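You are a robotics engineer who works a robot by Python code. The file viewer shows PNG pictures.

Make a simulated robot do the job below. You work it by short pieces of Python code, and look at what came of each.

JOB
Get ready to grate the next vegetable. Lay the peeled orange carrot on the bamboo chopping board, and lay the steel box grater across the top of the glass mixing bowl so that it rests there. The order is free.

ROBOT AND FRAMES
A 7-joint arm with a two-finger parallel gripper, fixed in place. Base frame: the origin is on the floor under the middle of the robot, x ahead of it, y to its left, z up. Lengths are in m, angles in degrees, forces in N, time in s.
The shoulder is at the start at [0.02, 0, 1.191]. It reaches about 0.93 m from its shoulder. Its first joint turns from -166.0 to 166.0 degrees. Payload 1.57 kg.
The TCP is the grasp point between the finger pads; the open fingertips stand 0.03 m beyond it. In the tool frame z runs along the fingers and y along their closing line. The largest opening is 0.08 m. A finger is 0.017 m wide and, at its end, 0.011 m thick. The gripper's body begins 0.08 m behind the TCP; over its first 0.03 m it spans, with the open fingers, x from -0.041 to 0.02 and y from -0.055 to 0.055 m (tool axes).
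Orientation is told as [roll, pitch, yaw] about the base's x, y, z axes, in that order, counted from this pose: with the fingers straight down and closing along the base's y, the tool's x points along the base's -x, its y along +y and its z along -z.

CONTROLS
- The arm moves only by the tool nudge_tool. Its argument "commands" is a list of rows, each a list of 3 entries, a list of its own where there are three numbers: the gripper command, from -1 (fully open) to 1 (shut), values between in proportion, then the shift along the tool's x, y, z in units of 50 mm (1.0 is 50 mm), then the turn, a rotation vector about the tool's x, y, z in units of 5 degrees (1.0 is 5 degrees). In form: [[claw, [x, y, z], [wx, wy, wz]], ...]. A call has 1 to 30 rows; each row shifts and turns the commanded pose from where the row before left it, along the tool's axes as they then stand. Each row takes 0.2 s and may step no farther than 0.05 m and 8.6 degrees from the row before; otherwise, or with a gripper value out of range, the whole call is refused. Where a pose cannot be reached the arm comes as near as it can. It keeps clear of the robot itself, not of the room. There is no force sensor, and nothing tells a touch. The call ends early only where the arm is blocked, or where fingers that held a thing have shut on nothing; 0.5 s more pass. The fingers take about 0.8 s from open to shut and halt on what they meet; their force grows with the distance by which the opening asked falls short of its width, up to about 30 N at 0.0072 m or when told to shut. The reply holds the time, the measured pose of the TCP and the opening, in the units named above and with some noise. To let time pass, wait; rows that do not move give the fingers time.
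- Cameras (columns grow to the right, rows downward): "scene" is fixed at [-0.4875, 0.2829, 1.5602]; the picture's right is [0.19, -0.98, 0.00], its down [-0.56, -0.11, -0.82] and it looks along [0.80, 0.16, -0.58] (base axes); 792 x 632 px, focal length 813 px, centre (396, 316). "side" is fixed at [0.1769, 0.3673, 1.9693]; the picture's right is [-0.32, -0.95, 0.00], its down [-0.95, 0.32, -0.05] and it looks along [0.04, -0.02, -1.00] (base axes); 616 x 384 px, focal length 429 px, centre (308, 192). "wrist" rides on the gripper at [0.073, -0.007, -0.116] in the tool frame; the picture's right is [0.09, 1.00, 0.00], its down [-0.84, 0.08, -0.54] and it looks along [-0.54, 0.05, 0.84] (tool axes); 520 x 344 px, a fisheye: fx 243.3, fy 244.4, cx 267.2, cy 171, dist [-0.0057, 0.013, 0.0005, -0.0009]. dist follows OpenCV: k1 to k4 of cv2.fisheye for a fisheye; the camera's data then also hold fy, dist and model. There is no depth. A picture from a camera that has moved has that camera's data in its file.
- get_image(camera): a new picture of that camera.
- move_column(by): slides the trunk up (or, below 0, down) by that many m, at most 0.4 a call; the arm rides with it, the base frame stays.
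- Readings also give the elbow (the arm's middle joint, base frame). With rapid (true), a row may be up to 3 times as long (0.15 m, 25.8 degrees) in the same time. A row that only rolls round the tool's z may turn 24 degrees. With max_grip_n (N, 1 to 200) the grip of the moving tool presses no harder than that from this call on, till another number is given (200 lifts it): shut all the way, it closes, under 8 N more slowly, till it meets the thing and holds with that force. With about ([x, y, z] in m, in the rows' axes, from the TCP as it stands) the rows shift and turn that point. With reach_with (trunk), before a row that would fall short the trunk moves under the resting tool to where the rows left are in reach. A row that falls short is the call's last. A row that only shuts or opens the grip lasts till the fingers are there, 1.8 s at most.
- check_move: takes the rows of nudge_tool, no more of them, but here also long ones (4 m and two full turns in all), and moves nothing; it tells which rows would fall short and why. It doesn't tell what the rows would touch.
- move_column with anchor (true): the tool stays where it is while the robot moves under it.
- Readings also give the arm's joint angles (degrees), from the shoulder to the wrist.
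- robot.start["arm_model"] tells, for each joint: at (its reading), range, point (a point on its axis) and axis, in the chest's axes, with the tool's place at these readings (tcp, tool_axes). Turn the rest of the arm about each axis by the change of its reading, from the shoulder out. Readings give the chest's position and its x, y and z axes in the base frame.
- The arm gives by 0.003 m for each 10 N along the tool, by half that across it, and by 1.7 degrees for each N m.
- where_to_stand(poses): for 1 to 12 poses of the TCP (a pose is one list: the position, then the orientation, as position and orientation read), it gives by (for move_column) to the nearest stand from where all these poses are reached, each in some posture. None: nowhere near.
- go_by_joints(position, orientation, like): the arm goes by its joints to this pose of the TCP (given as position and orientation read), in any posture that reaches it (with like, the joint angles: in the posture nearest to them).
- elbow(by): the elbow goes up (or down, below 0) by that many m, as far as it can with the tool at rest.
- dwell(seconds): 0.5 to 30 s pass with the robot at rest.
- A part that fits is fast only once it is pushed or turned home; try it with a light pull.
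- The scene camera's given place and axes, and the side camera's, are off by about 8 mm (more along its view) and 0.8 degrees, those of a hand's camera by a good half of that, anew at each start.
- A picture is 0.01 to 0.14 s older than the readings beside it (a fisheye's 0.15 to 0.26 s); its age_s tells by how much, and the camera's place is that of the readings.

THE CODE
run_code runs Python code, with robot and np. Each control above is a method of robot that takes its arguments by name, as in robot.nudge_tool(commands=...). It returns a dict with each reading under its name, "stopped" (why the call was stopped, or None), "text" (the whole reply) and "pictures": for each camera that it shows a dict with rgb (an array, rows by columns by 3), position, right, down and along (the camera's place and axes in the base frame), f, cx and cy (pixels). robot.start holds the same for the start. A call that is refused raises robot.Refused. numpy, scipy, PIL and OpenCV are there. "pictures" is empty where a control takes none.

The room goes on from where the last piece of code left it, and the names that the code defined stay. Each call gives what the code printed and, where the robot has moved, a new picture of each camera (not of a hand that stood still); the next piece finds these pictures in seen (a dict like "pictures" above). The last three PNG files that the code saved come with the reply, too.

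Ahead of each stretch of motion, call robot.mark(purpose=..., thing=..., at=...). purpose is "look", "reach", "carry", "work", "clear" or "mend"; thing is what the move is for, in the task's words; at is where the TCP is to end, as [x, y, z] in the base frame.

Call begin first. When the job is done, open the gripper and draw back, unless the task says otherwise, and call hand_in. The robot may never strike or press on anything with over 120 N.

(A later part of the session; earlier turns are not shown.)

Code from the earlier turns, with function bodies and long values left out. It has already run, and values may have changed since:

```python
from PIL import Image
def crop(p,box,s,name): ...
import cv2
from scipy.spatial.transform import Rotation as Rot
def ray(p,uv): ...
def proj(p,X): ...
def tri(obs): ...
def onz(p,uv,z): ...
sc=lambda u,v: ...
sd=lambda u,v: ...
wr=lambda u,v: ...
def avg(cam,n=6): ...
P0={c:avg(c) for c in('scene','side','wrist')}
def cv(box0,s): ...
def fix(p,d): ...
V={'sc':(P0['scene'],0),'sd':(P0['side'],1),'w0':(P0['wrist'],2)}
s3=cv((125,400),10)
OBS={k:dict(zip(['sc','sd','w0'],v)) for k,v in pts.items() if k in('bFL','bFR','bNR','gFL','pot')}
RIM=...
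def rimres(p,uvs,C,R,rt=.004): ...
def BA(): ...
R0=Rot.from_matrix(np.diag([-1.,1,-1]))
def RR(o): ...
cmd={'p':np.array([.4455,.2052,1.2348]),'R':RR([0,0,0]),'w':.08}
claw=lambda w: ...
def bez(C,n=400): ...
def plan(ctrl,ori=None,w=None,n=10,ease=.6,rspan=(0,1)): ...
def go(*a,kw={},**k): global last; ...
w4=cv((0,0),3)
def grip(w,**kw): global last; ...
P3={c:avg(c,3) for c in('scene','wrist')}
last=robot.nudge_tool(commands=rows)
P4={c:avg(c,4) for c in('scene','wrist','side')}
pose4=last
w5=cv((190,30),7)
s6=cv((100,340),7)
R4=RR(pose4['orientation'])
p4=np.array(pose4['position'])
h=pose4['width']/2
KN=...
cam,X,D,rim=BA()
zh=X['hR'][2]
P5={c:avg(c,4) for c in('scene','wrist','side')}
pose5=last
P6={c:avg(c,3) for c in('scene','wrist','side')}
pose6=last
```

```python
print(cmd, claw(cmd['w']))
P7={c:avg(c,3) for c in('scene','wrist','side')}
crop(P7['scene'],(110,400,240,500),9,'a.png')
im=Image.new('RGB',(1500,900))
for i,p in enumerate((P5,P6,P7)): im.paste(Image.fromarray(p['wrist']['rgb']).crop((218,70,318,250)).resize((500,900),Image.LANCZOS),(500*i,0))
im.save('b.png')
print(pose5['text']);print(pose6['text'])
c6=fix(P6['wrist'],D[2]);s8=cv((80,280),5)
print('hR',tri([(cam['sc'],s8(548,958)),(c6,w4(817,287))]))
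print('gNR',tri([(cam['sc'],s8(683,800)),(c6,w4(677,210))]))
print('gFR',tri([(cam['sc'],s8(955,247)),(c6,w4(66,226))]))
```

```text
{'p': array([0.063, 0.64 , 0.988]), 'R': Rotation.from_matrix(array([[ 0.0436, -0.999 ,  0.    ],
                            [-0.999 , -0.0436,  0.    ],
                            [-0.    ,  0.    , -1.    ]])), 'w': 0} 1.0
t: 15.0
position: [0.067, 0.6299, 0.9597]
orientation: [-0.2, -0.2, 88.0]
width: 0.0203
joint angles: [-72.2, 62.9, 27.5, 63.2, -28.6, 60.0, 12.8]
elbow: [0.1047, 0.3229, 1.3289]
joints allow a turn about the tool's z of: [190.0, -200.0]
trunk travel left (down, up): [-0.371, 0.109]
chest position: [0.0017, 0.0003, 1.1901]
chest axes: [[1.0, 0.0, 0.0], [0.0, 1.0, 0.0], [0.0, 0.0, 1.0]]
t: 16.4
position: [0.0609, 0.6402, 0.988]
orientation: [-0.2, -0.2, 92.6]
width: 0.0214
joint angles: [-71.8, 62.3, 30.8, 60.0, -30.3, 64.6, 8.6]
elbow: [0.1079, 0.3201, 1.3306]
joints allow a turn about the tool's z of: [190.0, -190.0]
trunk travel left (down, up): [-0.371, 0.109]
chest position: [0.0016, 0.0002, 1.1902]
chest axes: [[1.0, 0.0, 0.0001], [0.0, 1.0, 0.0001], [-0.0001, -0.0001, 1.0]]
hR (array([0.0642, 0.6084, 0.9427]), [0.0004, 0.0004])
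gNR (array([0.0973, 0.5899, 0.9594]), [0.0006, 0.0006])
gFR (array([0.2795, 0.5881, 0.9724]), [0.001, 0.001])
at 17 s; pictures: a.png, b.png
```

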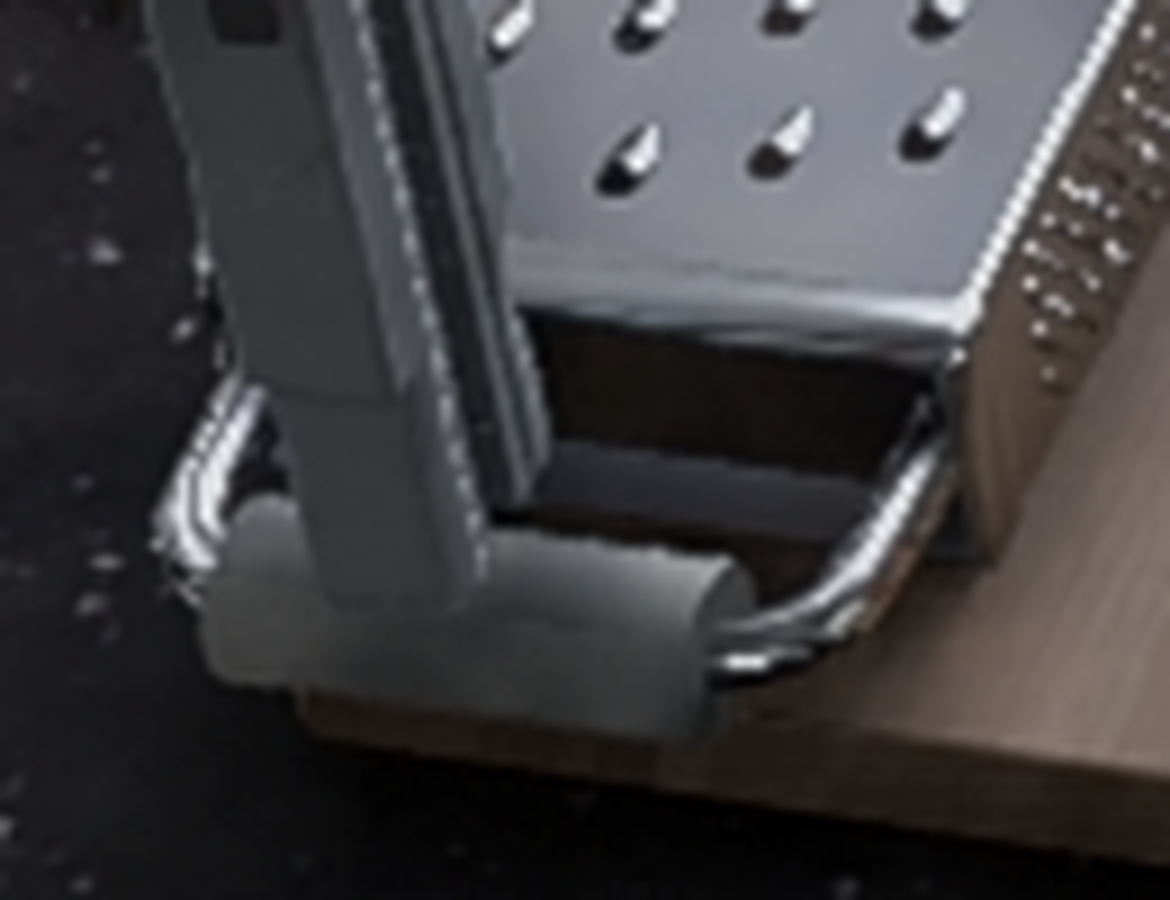

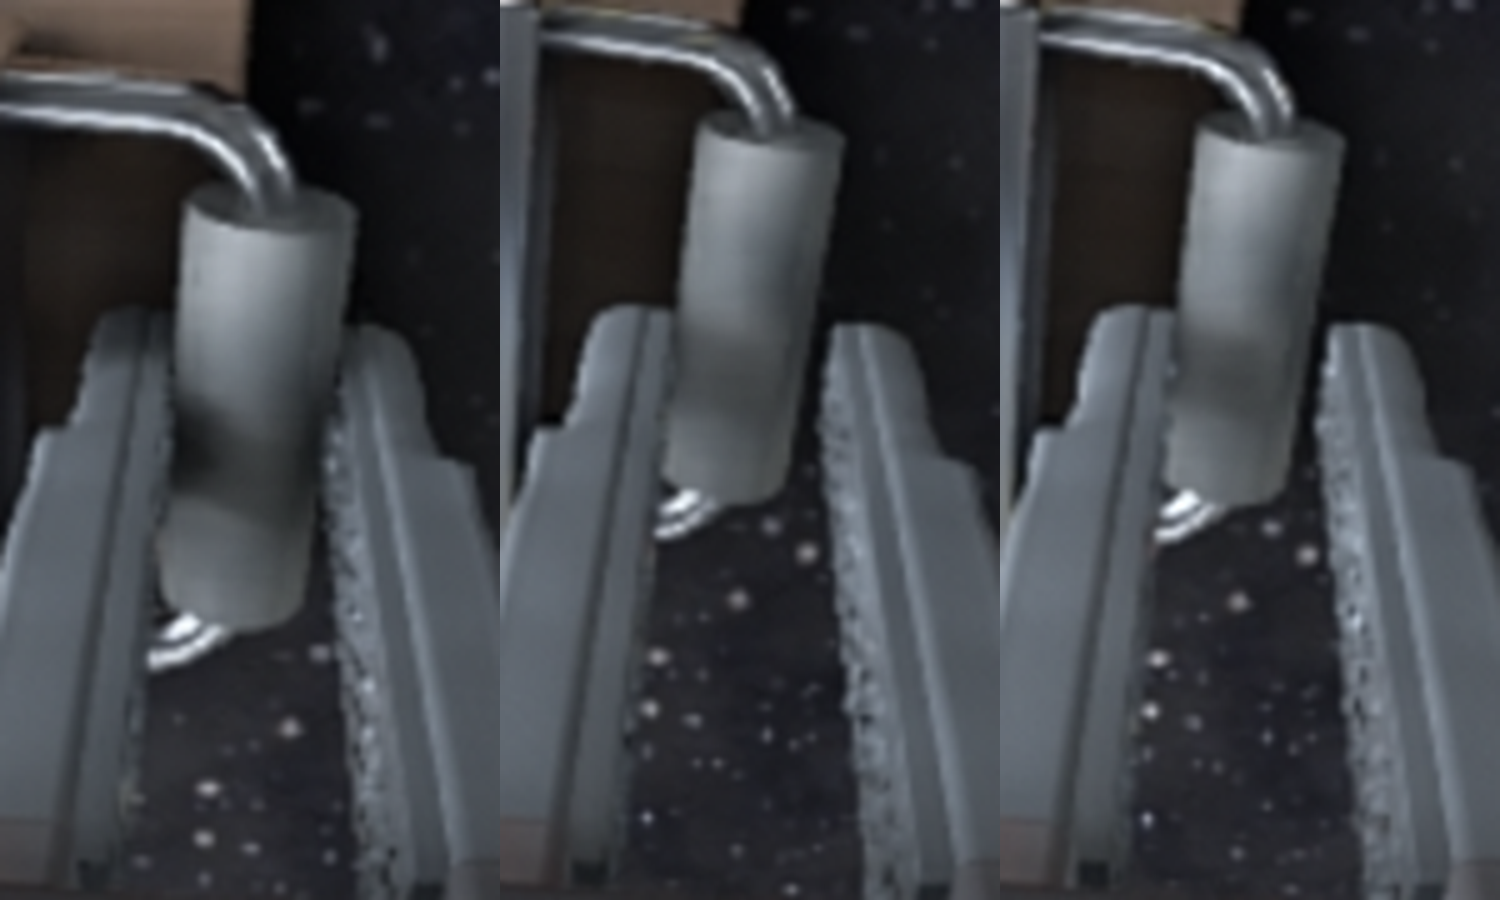

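```python
c7=fix(P7['wrist'],D[2]);w7=lambda u,v:cv((218,70),5)(u-1000,v)
for a,b in[((1195,150),(1342,155)),((1180,300),(1320,305)),((1167,465),(1289,475))]:
    A,B=onz(c7,w7(*a),.9424),onz(c7,w7(*b),.9424);print((A+B)/2,np.linalg.norm(A-B))
print(onz(c7,w7(1270,130),.9424))
for a in[(677,215),(671,330),(669,450)]:print(onz(c6,w4(*a),.9584))
print(P6['wrist']['position'],P7['wrist']['position'])
# grater model in its start place: tooth holes on the top face
holes4=[(597,397),(573,337),(549,274),(541,472),(516,419),(493,363),(478,297),(471,491),(446,441),(418,391),(392,335),(366,281),(353,414),(323,356),(325,481),(206,471)]
holes6=[(575,412),(550,346),(526,275),(513,493),(487,434),(460,371),(446,298),(436,510),(409,454),(380,398),(351,336),(323,275),(310,421),(278,357),(279,490),(156,473)]
def ontop(p,uv):
    z=.96
    for _ in range(5): Q=onz(p,uv,z);z=.9578+(Q[0]-.10)*.055
    return Q
H4=np.array([ontop(cam['w4'],w4(*a)) for a in holes4]);H6=np.array([ontop(c6,w4(*a)) for a in holes6])
Rg,e=Rot.align_vectors(H6-H6.mean(0),H4-H4.mean(0));print(Rg.as_rotvec(degrees=True),e)
hc=Rg.apply(np.array([.0679,.6315,.9424])-H4.mean(0))+H6.mean(0);print(hc)
```

```text
[0.064  0.6122 0.9424] 0.02160861403800059
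[0.0635 0.6366 0.9424] 0.021712450141269907
[0.0631 0.6671 0.9424] 0.020468507141126677
[0.0643 0.6089 0.9424]
[0.0971 0.5918 0.9584]
[0.0966 0.6185 0.9584]
[0.0955 0.6497 0.9584]
[0.073  0.567  1.1052] [0.073  0.5669 1.1049]
[-0.1153  0.      2.0966] 0.001721673666244104
[0.0642 0.6396 0.9422]
at 17 s; pictures: none, as the robot has not moved
```

```python
robot.mark(purpose='mend',thing='steel box grater',at=[.0635,.6397,.9578])
grip(.031)
if last['width']>.028:
    go([[.0635,.6397,.9578]],[0,0,90.3],n=3,ease=.6)
    if last['stopped'] is None and np.linalg.norm(np.array(last['position'])-cmd['p'])<.003:
        last=robot.nudge_tool(commands=[[1,[0,0,0],[0,0,0]]]*3,max_grip_n=200);cmd['w']=0;print(last['text'])
P8={c:avg(c,3) for c in('scene','wrist','side')};pose8=last
crop(P8['scene'],(80,280,320,520),5,'a.png');crop(P8['wrist'],(0,0,520,344),3,'b.png')
```

```text
17.8 [0.0609, 0.6401, 0.9875] [-0.2, -0.2, 92.6] 0.0309 None
t: 18.9
position: [0.0631, 0.6394, 0.9586]
orientation: [-0.1, -0.1, 90.3]
width: 0.0309
joint angles: [-72.2, 64.7, 29.5, 60.3, -30.4, 61.7, 11.0]
elbow: [0.1078, 0.328, 1.3174]
joints allow a turn about the tool's z of: [190.0, -190.0]
trunk travel left (down, up): [-0.371, 0.109]
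chest position: [0.0017, 0.0002, 1.1902]
chest axes: [[1.0, 0.0, 0.0], [0.0, 1.0, 0.0001], [0.0, -0.0001, 1.0]] 
stopped None cmd [0.0635 0.6397 0.9578]
t: 20.1
position: [0.063, 0.6398, 0.9582]
orientation: [-0.1, -0.1, 90.3]
width: 0.0202
joint angles: [-72.2, 64.8, 29.5, 60.1, -30.4, 61.8, 11.0]
elbow: [0.1066, 0.3266, 1.3162]
joints allow a turn about the tool's z of: [190.0, -190.0]
trunk travel left (down, up): [-0.371, 0.109]
chest position: [0.0017, 0.0003, 1.1902]
chest axes: [[1.0, 0.0, 0.0], [0.0, 1.0, 0.0], [0.0, 0.0, 1.0]]
at 20 s; pictures: scene, wrist, side, a.png, b.png
```

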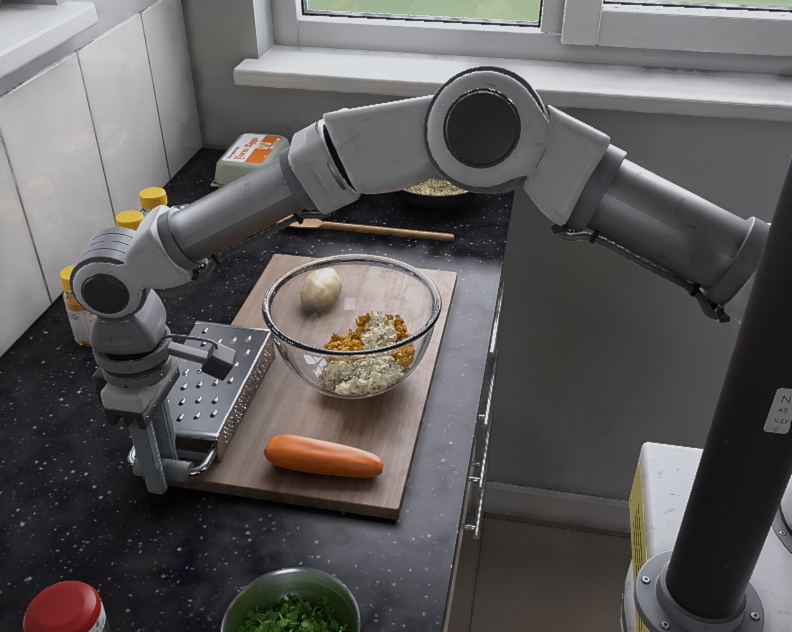

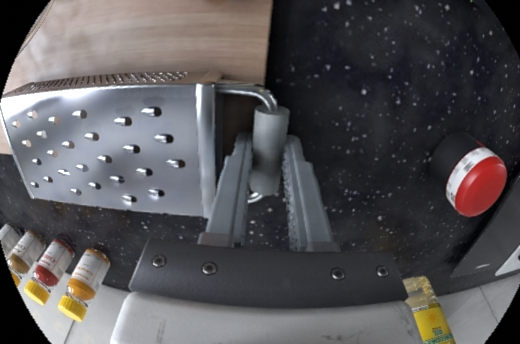

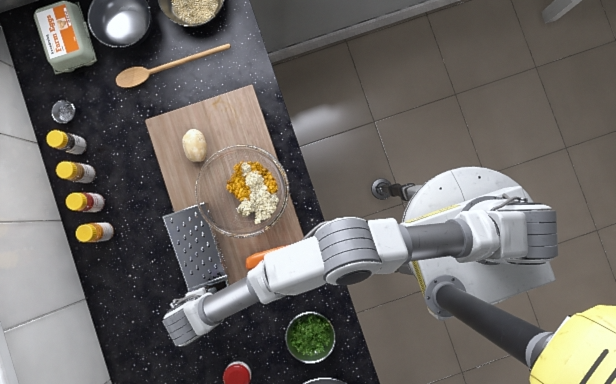

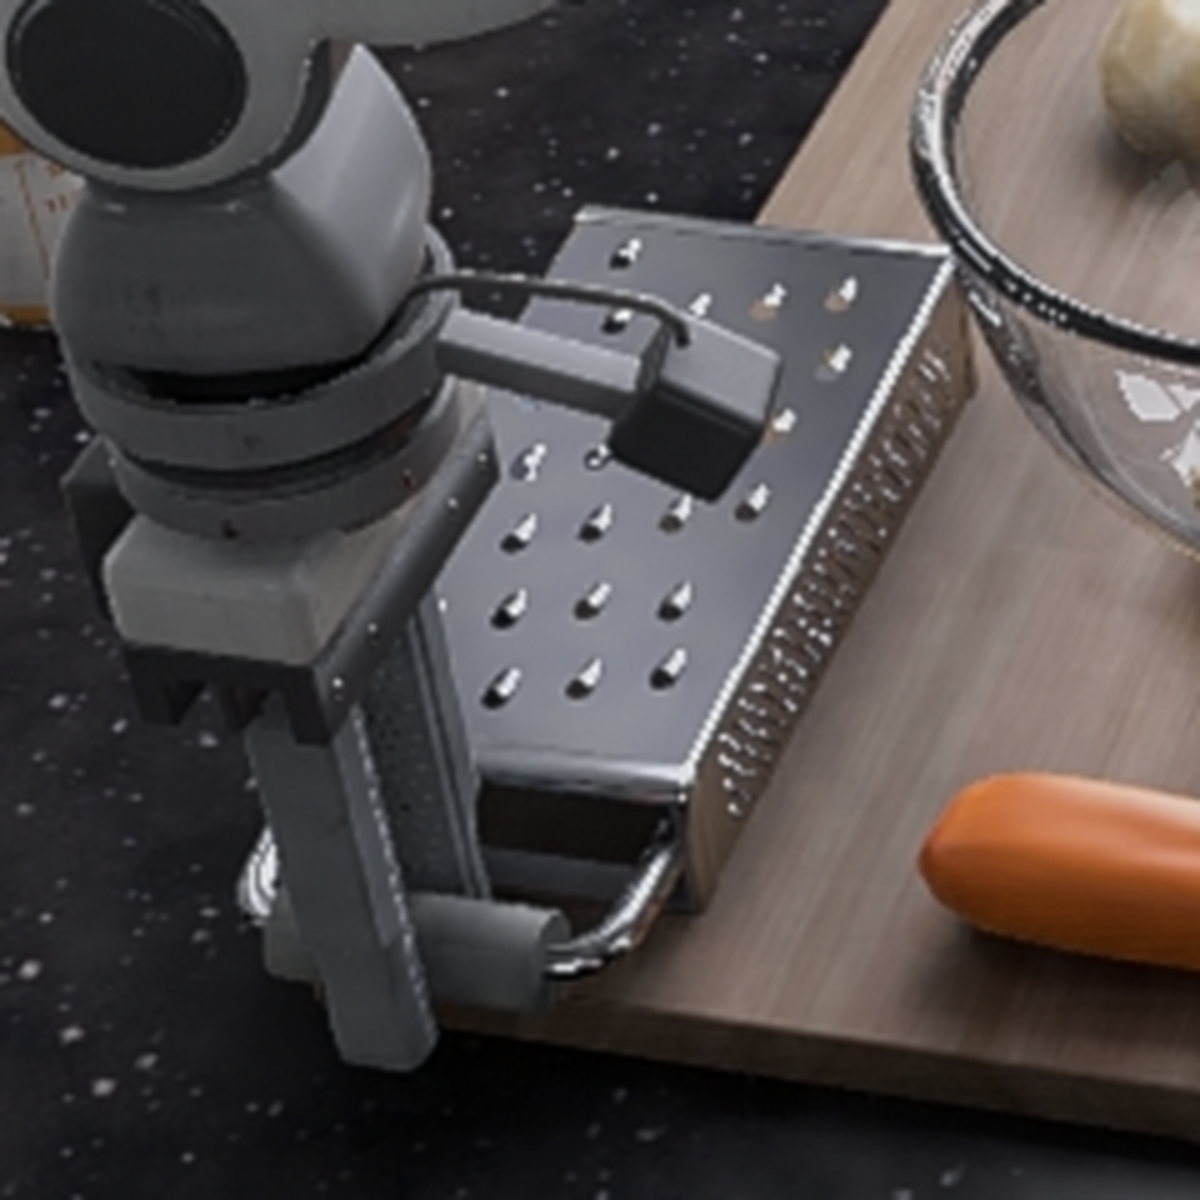

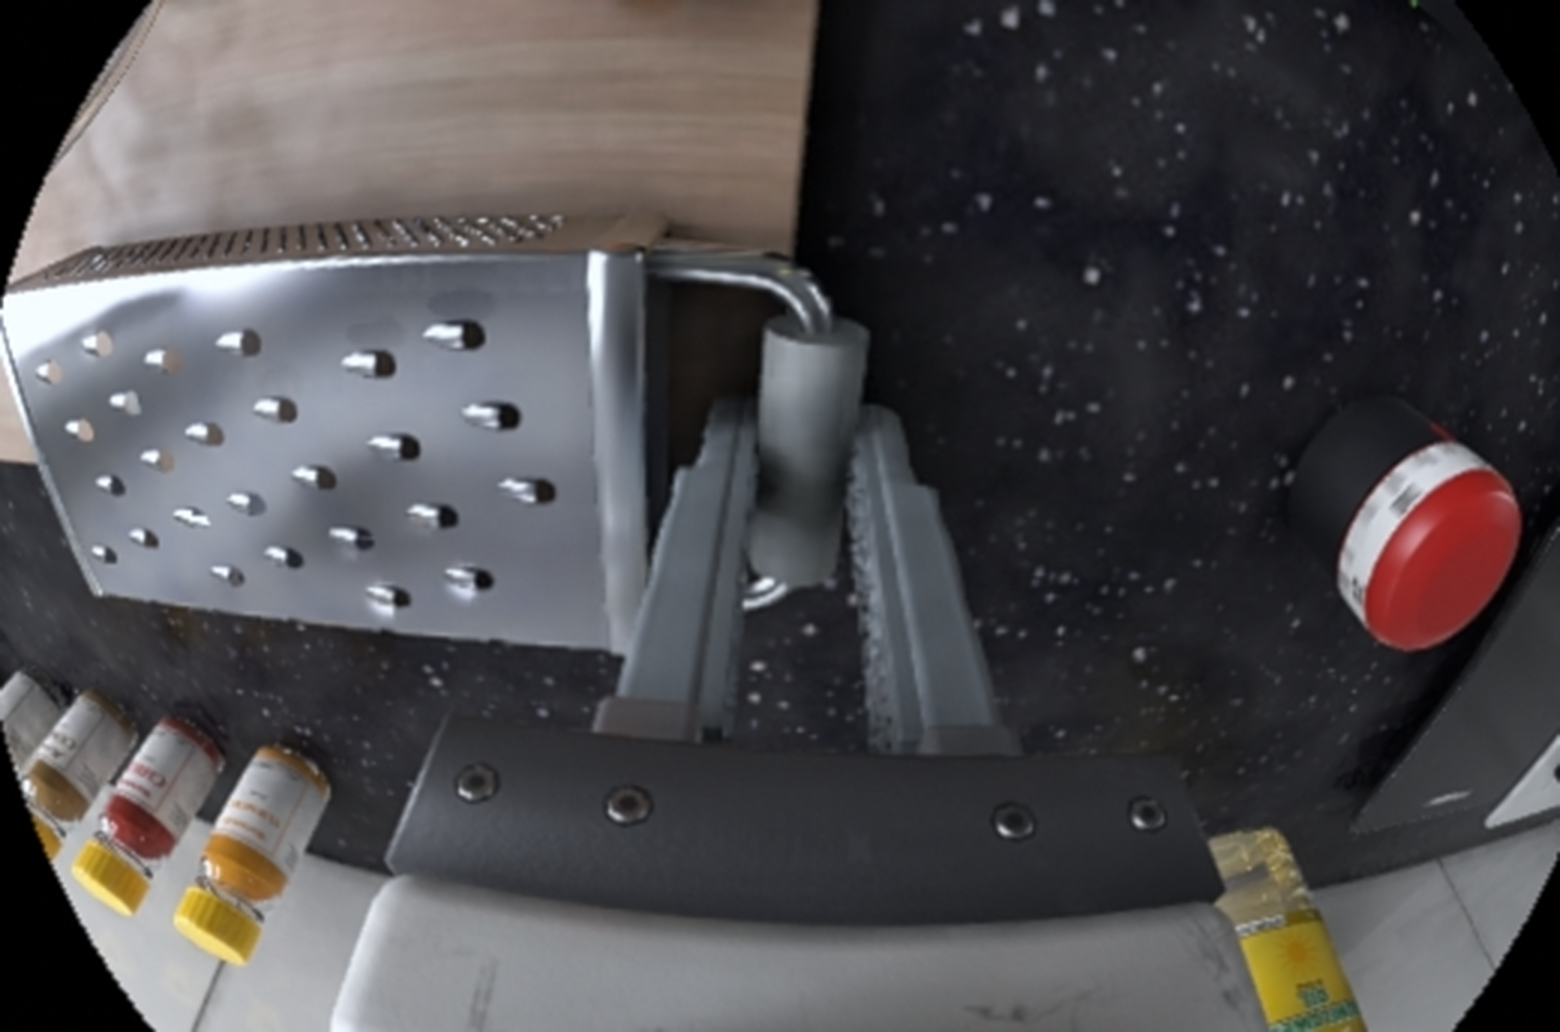

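```python
robot.mark(purpose='carry',thing='steel box grater',at=[.15,.484,1.07])
go([[.0635,.6405,.983]],[0,0,91.8],n=5,ease=.7)
P9={c:avg(c,3) for c in('scene','wrist','side')};pose9=last
crop(P9['scene'],(80,280,320,520),5,'a.png');crop(P9['wrist'],(0,0,520,344),3,'b.png')
```

```text
t: 21.5
position: [0.0624, 0.6397, 0.9837]
orientation: [0.3, 0.3, 91.8]
width: 0.0202
joint angles: [-72.1, 63.1, 30.3, 59.2, -29.7, 64.7, 8.9]
elbow: [0.1051, 0.3214, 1.3271]
joints allow a turn about the tool's z of: [190.0, -190.0]
trunk travel left (down, up): [-0.371, 0.109]
chest position: [0.0017, 0.0003, 1.1902]
chest axes: [[1.0, 0.0, 0.0], [0.0, 1.0, 0.0], [0.0, 0.0, 1.0]] 
stopped None cmd [0.0635 0.6405 0.983 ]
at 21 s; pictures: scene, wrist, side, a.png, b.png
```

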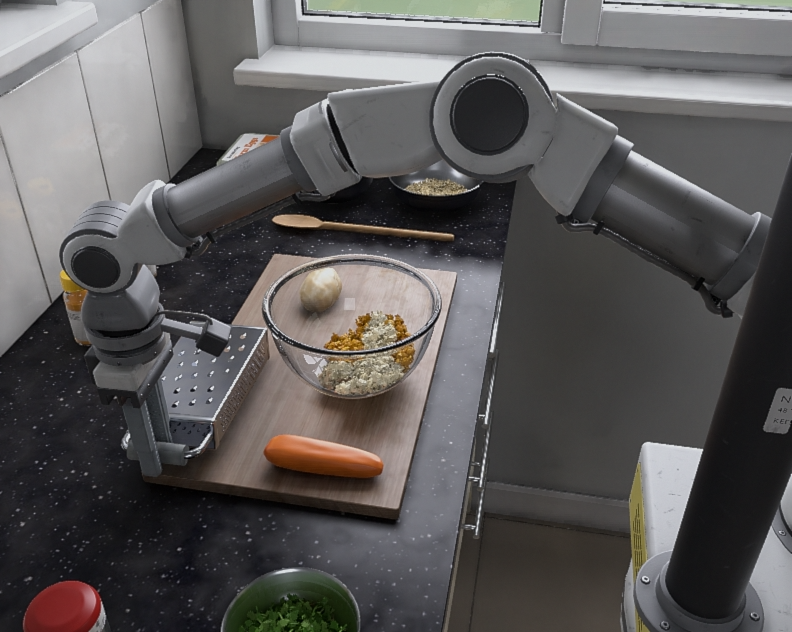

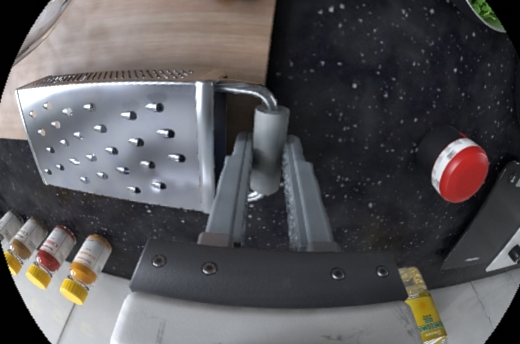

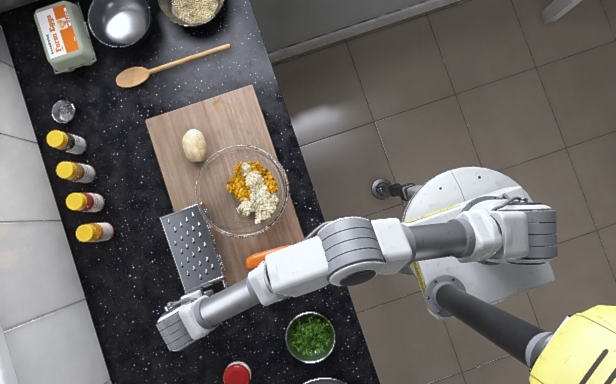

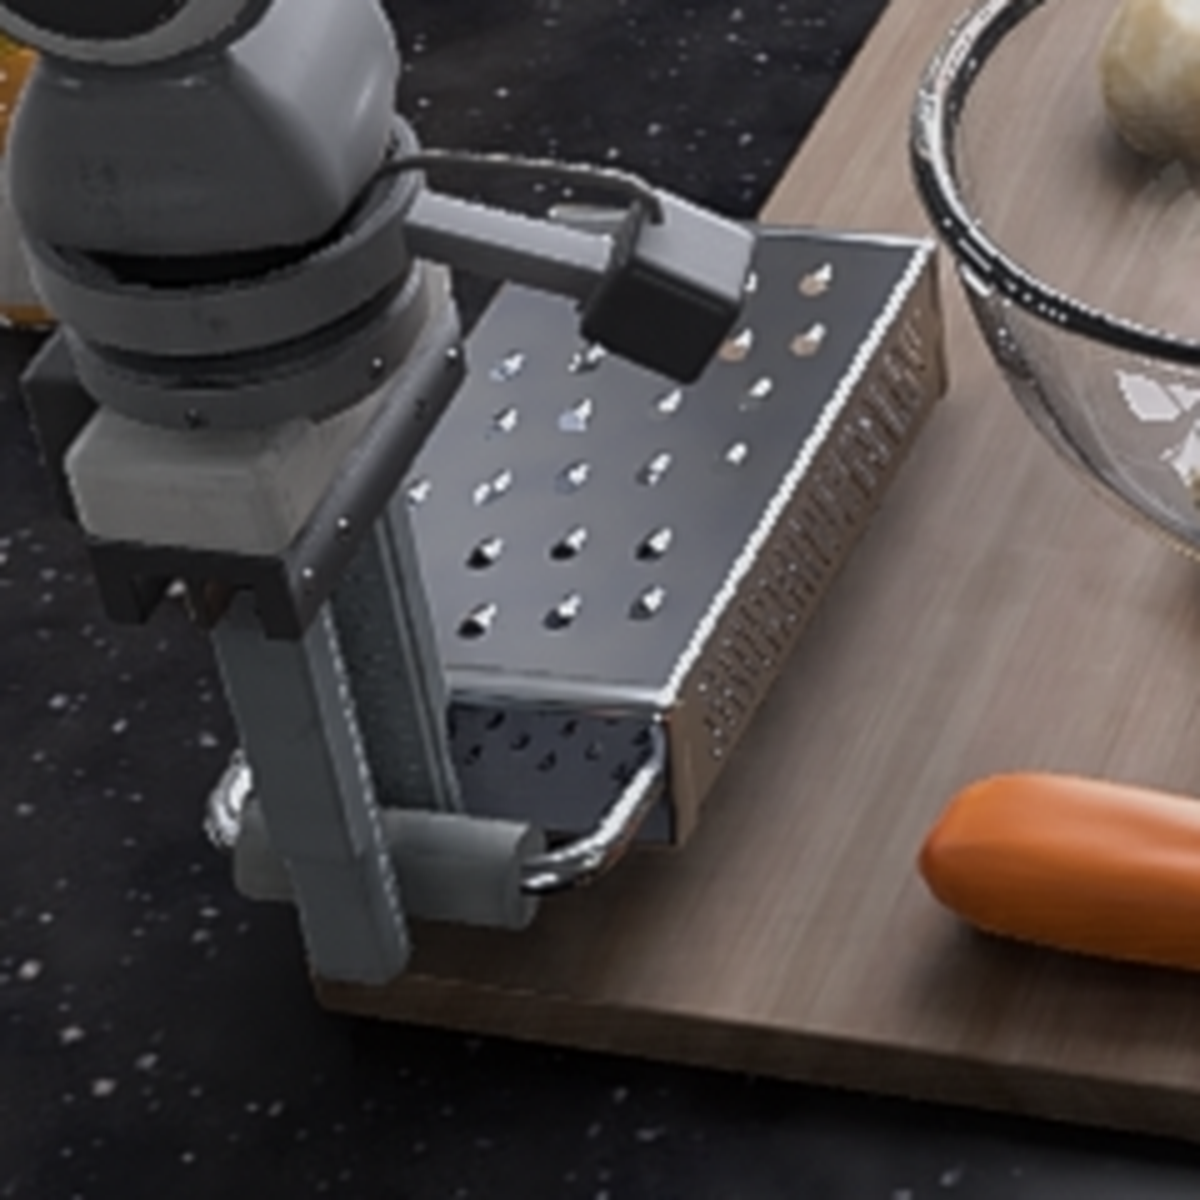

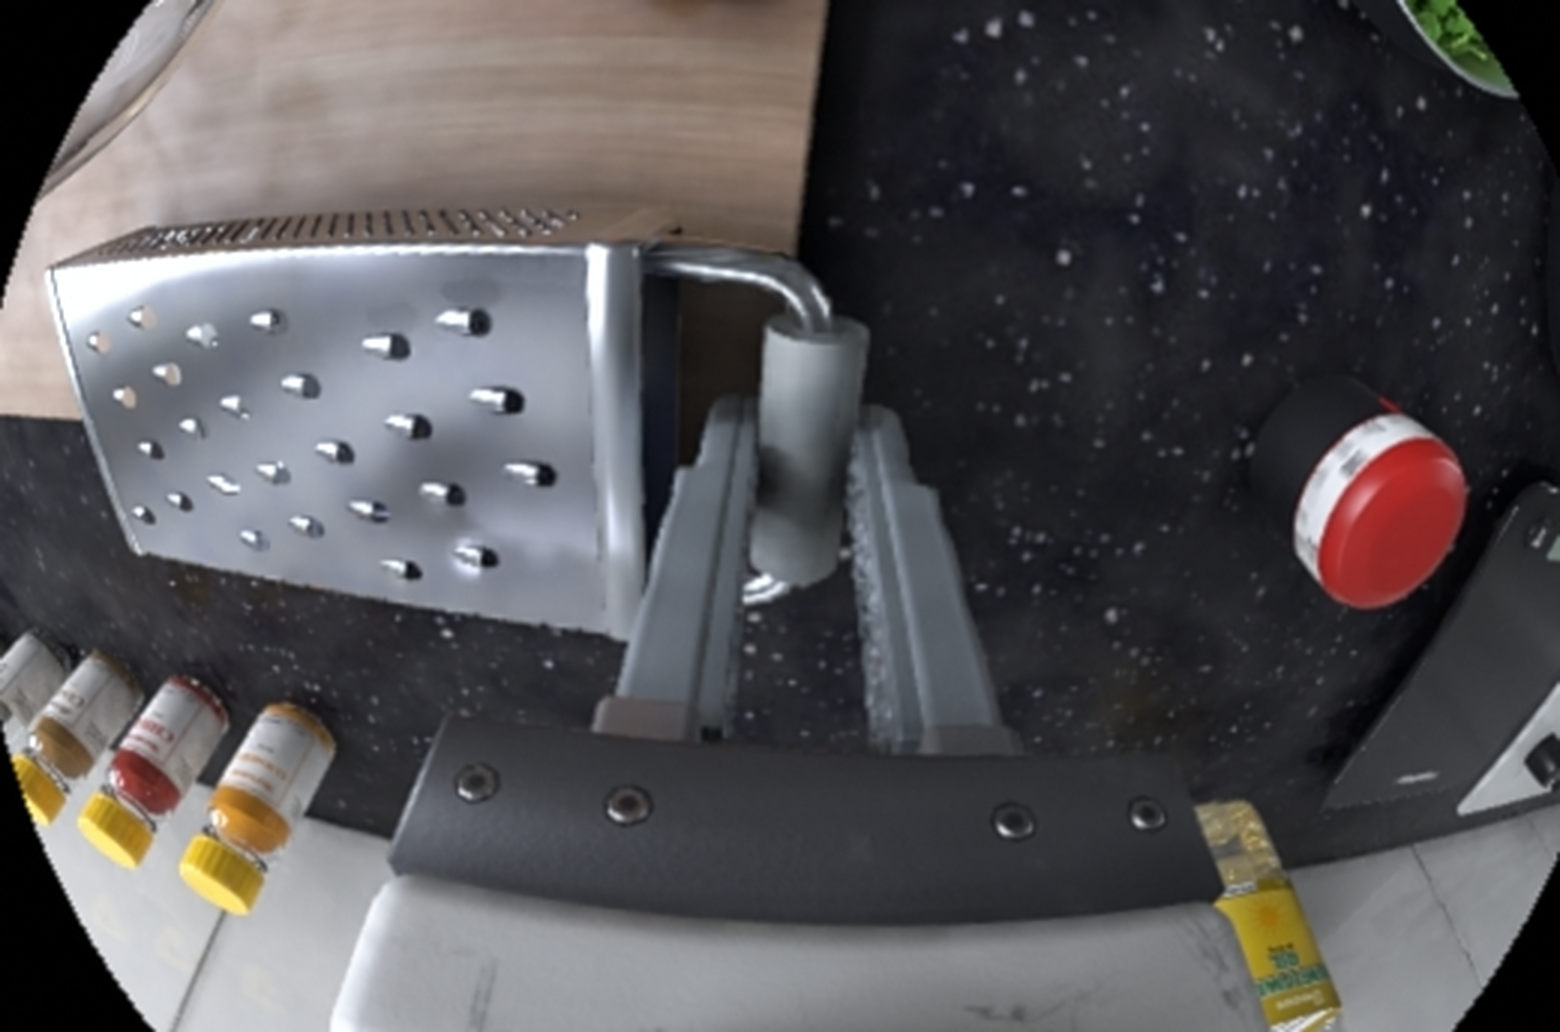

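```python
def camR(p): return Rot.from_matrix(np.stack([p['right'],p['down'],p['along']],1))
Rtc=R0.inv()*camR(P0['wrist'])
def toolori(p): return (camR(p)*Rtc.inv()*R0.inv()).as_euler('xyz',degrees=True)
last=robot.dwell(seconds=1.0);print(last['text'])
P10={c:avg(c,6) for c in('scene','wrist','side')}
for n,p in(('P4',P4),('P5',P5),('P6',P6),('P7',P7),('P8',P8),('P9',P9),('P10',P10)):print(n,toolori(p['wrist']),p['wrist']['position'])
def shift(a,b,box):
    g=lambda p:cv2.cvtColor(p['rgb'],cv2.COLOR_RGB2GRAY).astype(np.float32)
    A=g(a)[box[1]:box[3],box[0]:box[2]];W=np.array([[1,0,box[0]],[0,1,box[1]]],np.float32)
    cc,W=cv2.findTransformECC(A,g(b),W,cv2.MOTION_TRANSLATION,(3,100,1e-6),None,1);return W[:,2]-box[:2],round(cc,3)
print('handle end 8->10',shift(P8['wrist'],P10['wrist'],(274,102,294,122)),'finger',shift(P8['wrist'],P10['wrist'],(292,150,318,175)))
print('body 9->10',shift(P9['wrist'],P10['wrist'],(30,100,120,175)),shift(P9['scene'],P10['scene'],(232,322,268,365)))
c10=fix(P10['wrist'],D[2]);hR=np.array([.0634,.609,.967]);print('px per mm down',proj(c10,hR-[0,0,.001])-proj(c10,hR))
print('gFR',tri([(cam['sc'],s8(935,240)),(c10,w4(48,267))]),'gNR',tri([(cam['sc'],s8(665,718)),(c10,w4(641,246))]))
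im=Image.new('RGB',(1500,900))
for i,p in enumerate((P8,P9,P10)): im.paste(Image.fromarray(p['wrist']['rgb']).crop((218,70,318,250)).resize((500,900),Image.LANCZOS),(500*i,0))
im.save('b.png')
```

```text
t: 22.5
position: [0.0626, 0.6398, 0.9836]
orientation: [0.3, 0.3, 91.7]
width: 0.0202
joint angles: [-72.1, 63.0, 30.3, 59.2, -29.8, 64.7, 9.0]
elbow: [0.1062, 0.324, 1.3291]
trunk travel left (down, up): [-0.371, 0.109]
chest position: [0.0017, 0.0004, 1.1902]
chest axes: [[1.0, 0.0, 0.0], [0.0, 1.0, -0.0001], [0.0, 0.0001, 1.0]]
P4 [-0.2783 -0.1809 88.0365] [0.0709 0.5564 1.1255]
P5 [-0.1935 -0.0306 88.0563] [0.0712 0.5584 1.0754]
P6 [-0.1318 -0.2624 92.6256] [0.073  0.567  1.1052]
P7 [-0.1183 -0.2349 92.6189] [0.073  0.5669 1.1049]
P8 [-0.0268 -0.1863 90.3856] [0.07   0.5665 1.0745]
P9 [-0.0031  0.1691 91.7979] [0.0718 0.568  1.1001]
P10 [-0.0673  0.1648 91.7814] [0.0719 0.568  1.1   ]
handle end 8->10 (array([ 0.1189, -0.065 ]), 0.985) finger (array([-0.0811, -0.0428]), 0.998)
body 9->10 (array([ 1.0042, -0.7663]), 0.981) (array([0.1299, 0.0247]), 0.975)
px per mm down [[-0.0335 -0.493 ]]
gFR (array([0.2846, 0.5951, 0.9711]), [0.0, 0.0]) gNR (array([0.0985, 0.5916, 0.9811]), [0.0009, 0.0009])
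at 22 s; pictures: scene, wrist, side, b.png
```

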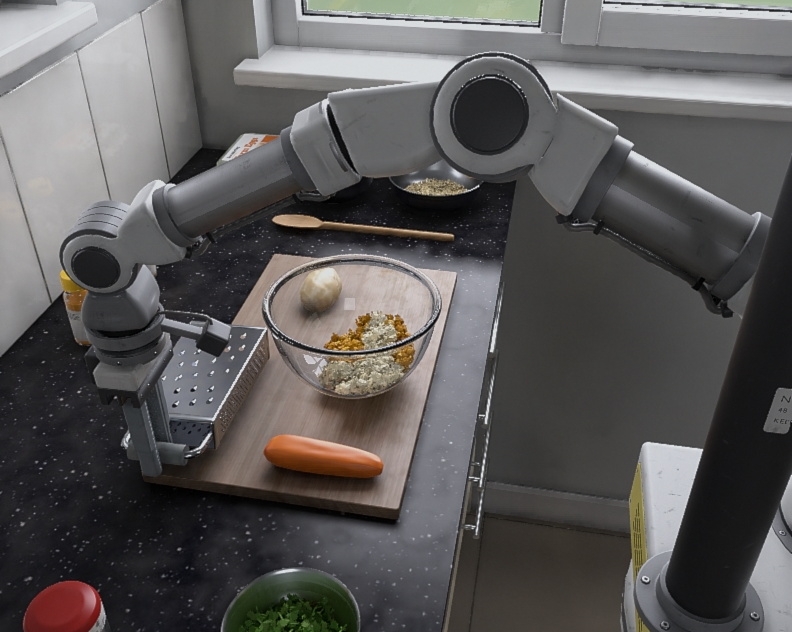

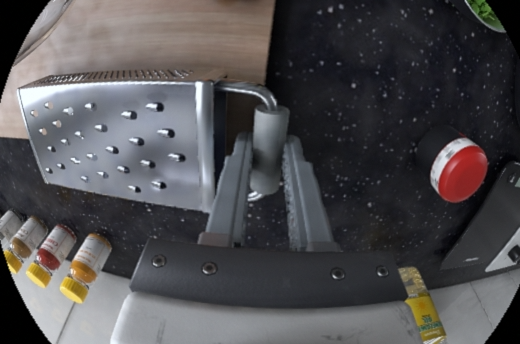

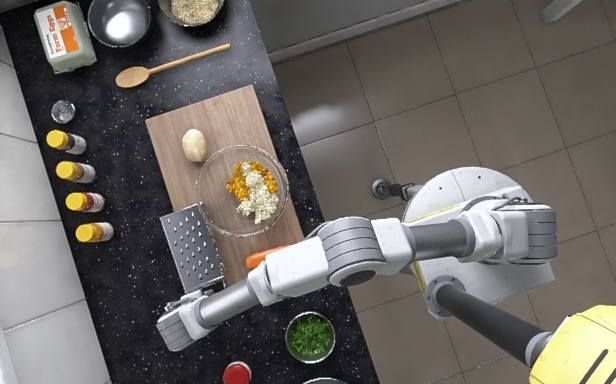

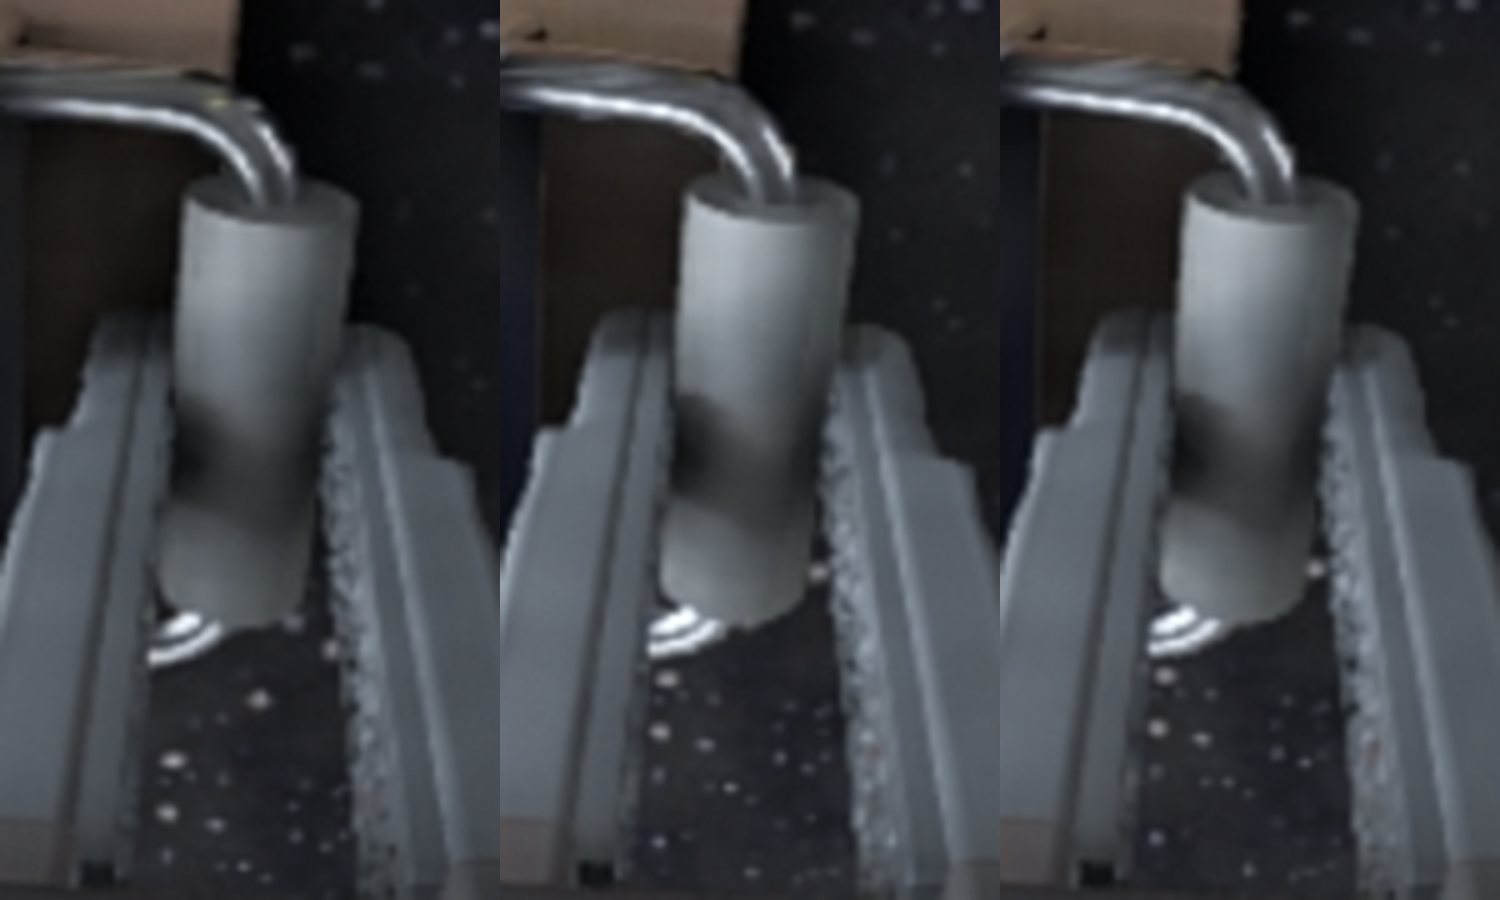

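```python
robot.mark(purpose='carry',thing='steel box grater',at=[.15,.484,1.07])
go([[.068,.6408,1.01],[.081,.641,1.04]],n=4,ease=.5)
A_=[robot.get_image(camera=c)['pictures'][c] for c in('wrist','scene')]
P11={c:avg(c,4) for c in('side','scene','wrist')};pose11=last
print('handle end 8->11',shift(P8['wrist'],P11['wrist'],(274,102,294,122)))
crop(P11['scene'],(80,240,320,480),5,'a.png');crop(P11['wrist'],(0,0,520,344),3,'b.png');crop(A_[0],(0,0,520,344),3,'c.png')
```

```text
t: 23.7
position: [0.0799, 0.6404, 1.0407]
orientation: [0.3, 0.3, 91.7]
width: 0.0202
joint angles: [-70.6, 59.0, 31.2, 56.9, -28.0, 70.7, 6.2]
elbow: [0.1141, 0.3118, 1.3515]
joints allow a turn about the tool's z of: [190.0, -190.0]
trunk travel left (down, up): [-0.371, 0.109]
chest position: [0.0017, 0.0005, 1.1902]
chest axes: [[1.0, 0.0, 0.0], [0.0, 1.0, -0.0003], [0.0, 0.0003, 1.0]] 
stopped None cmd [0.081 0.641 1.04 ]
handle end 8->11 (array([-0.1192, -1.2687]), 0.955)
at 24 s; pictures: scene, wrist, side, a.png, b.png, c.png
```

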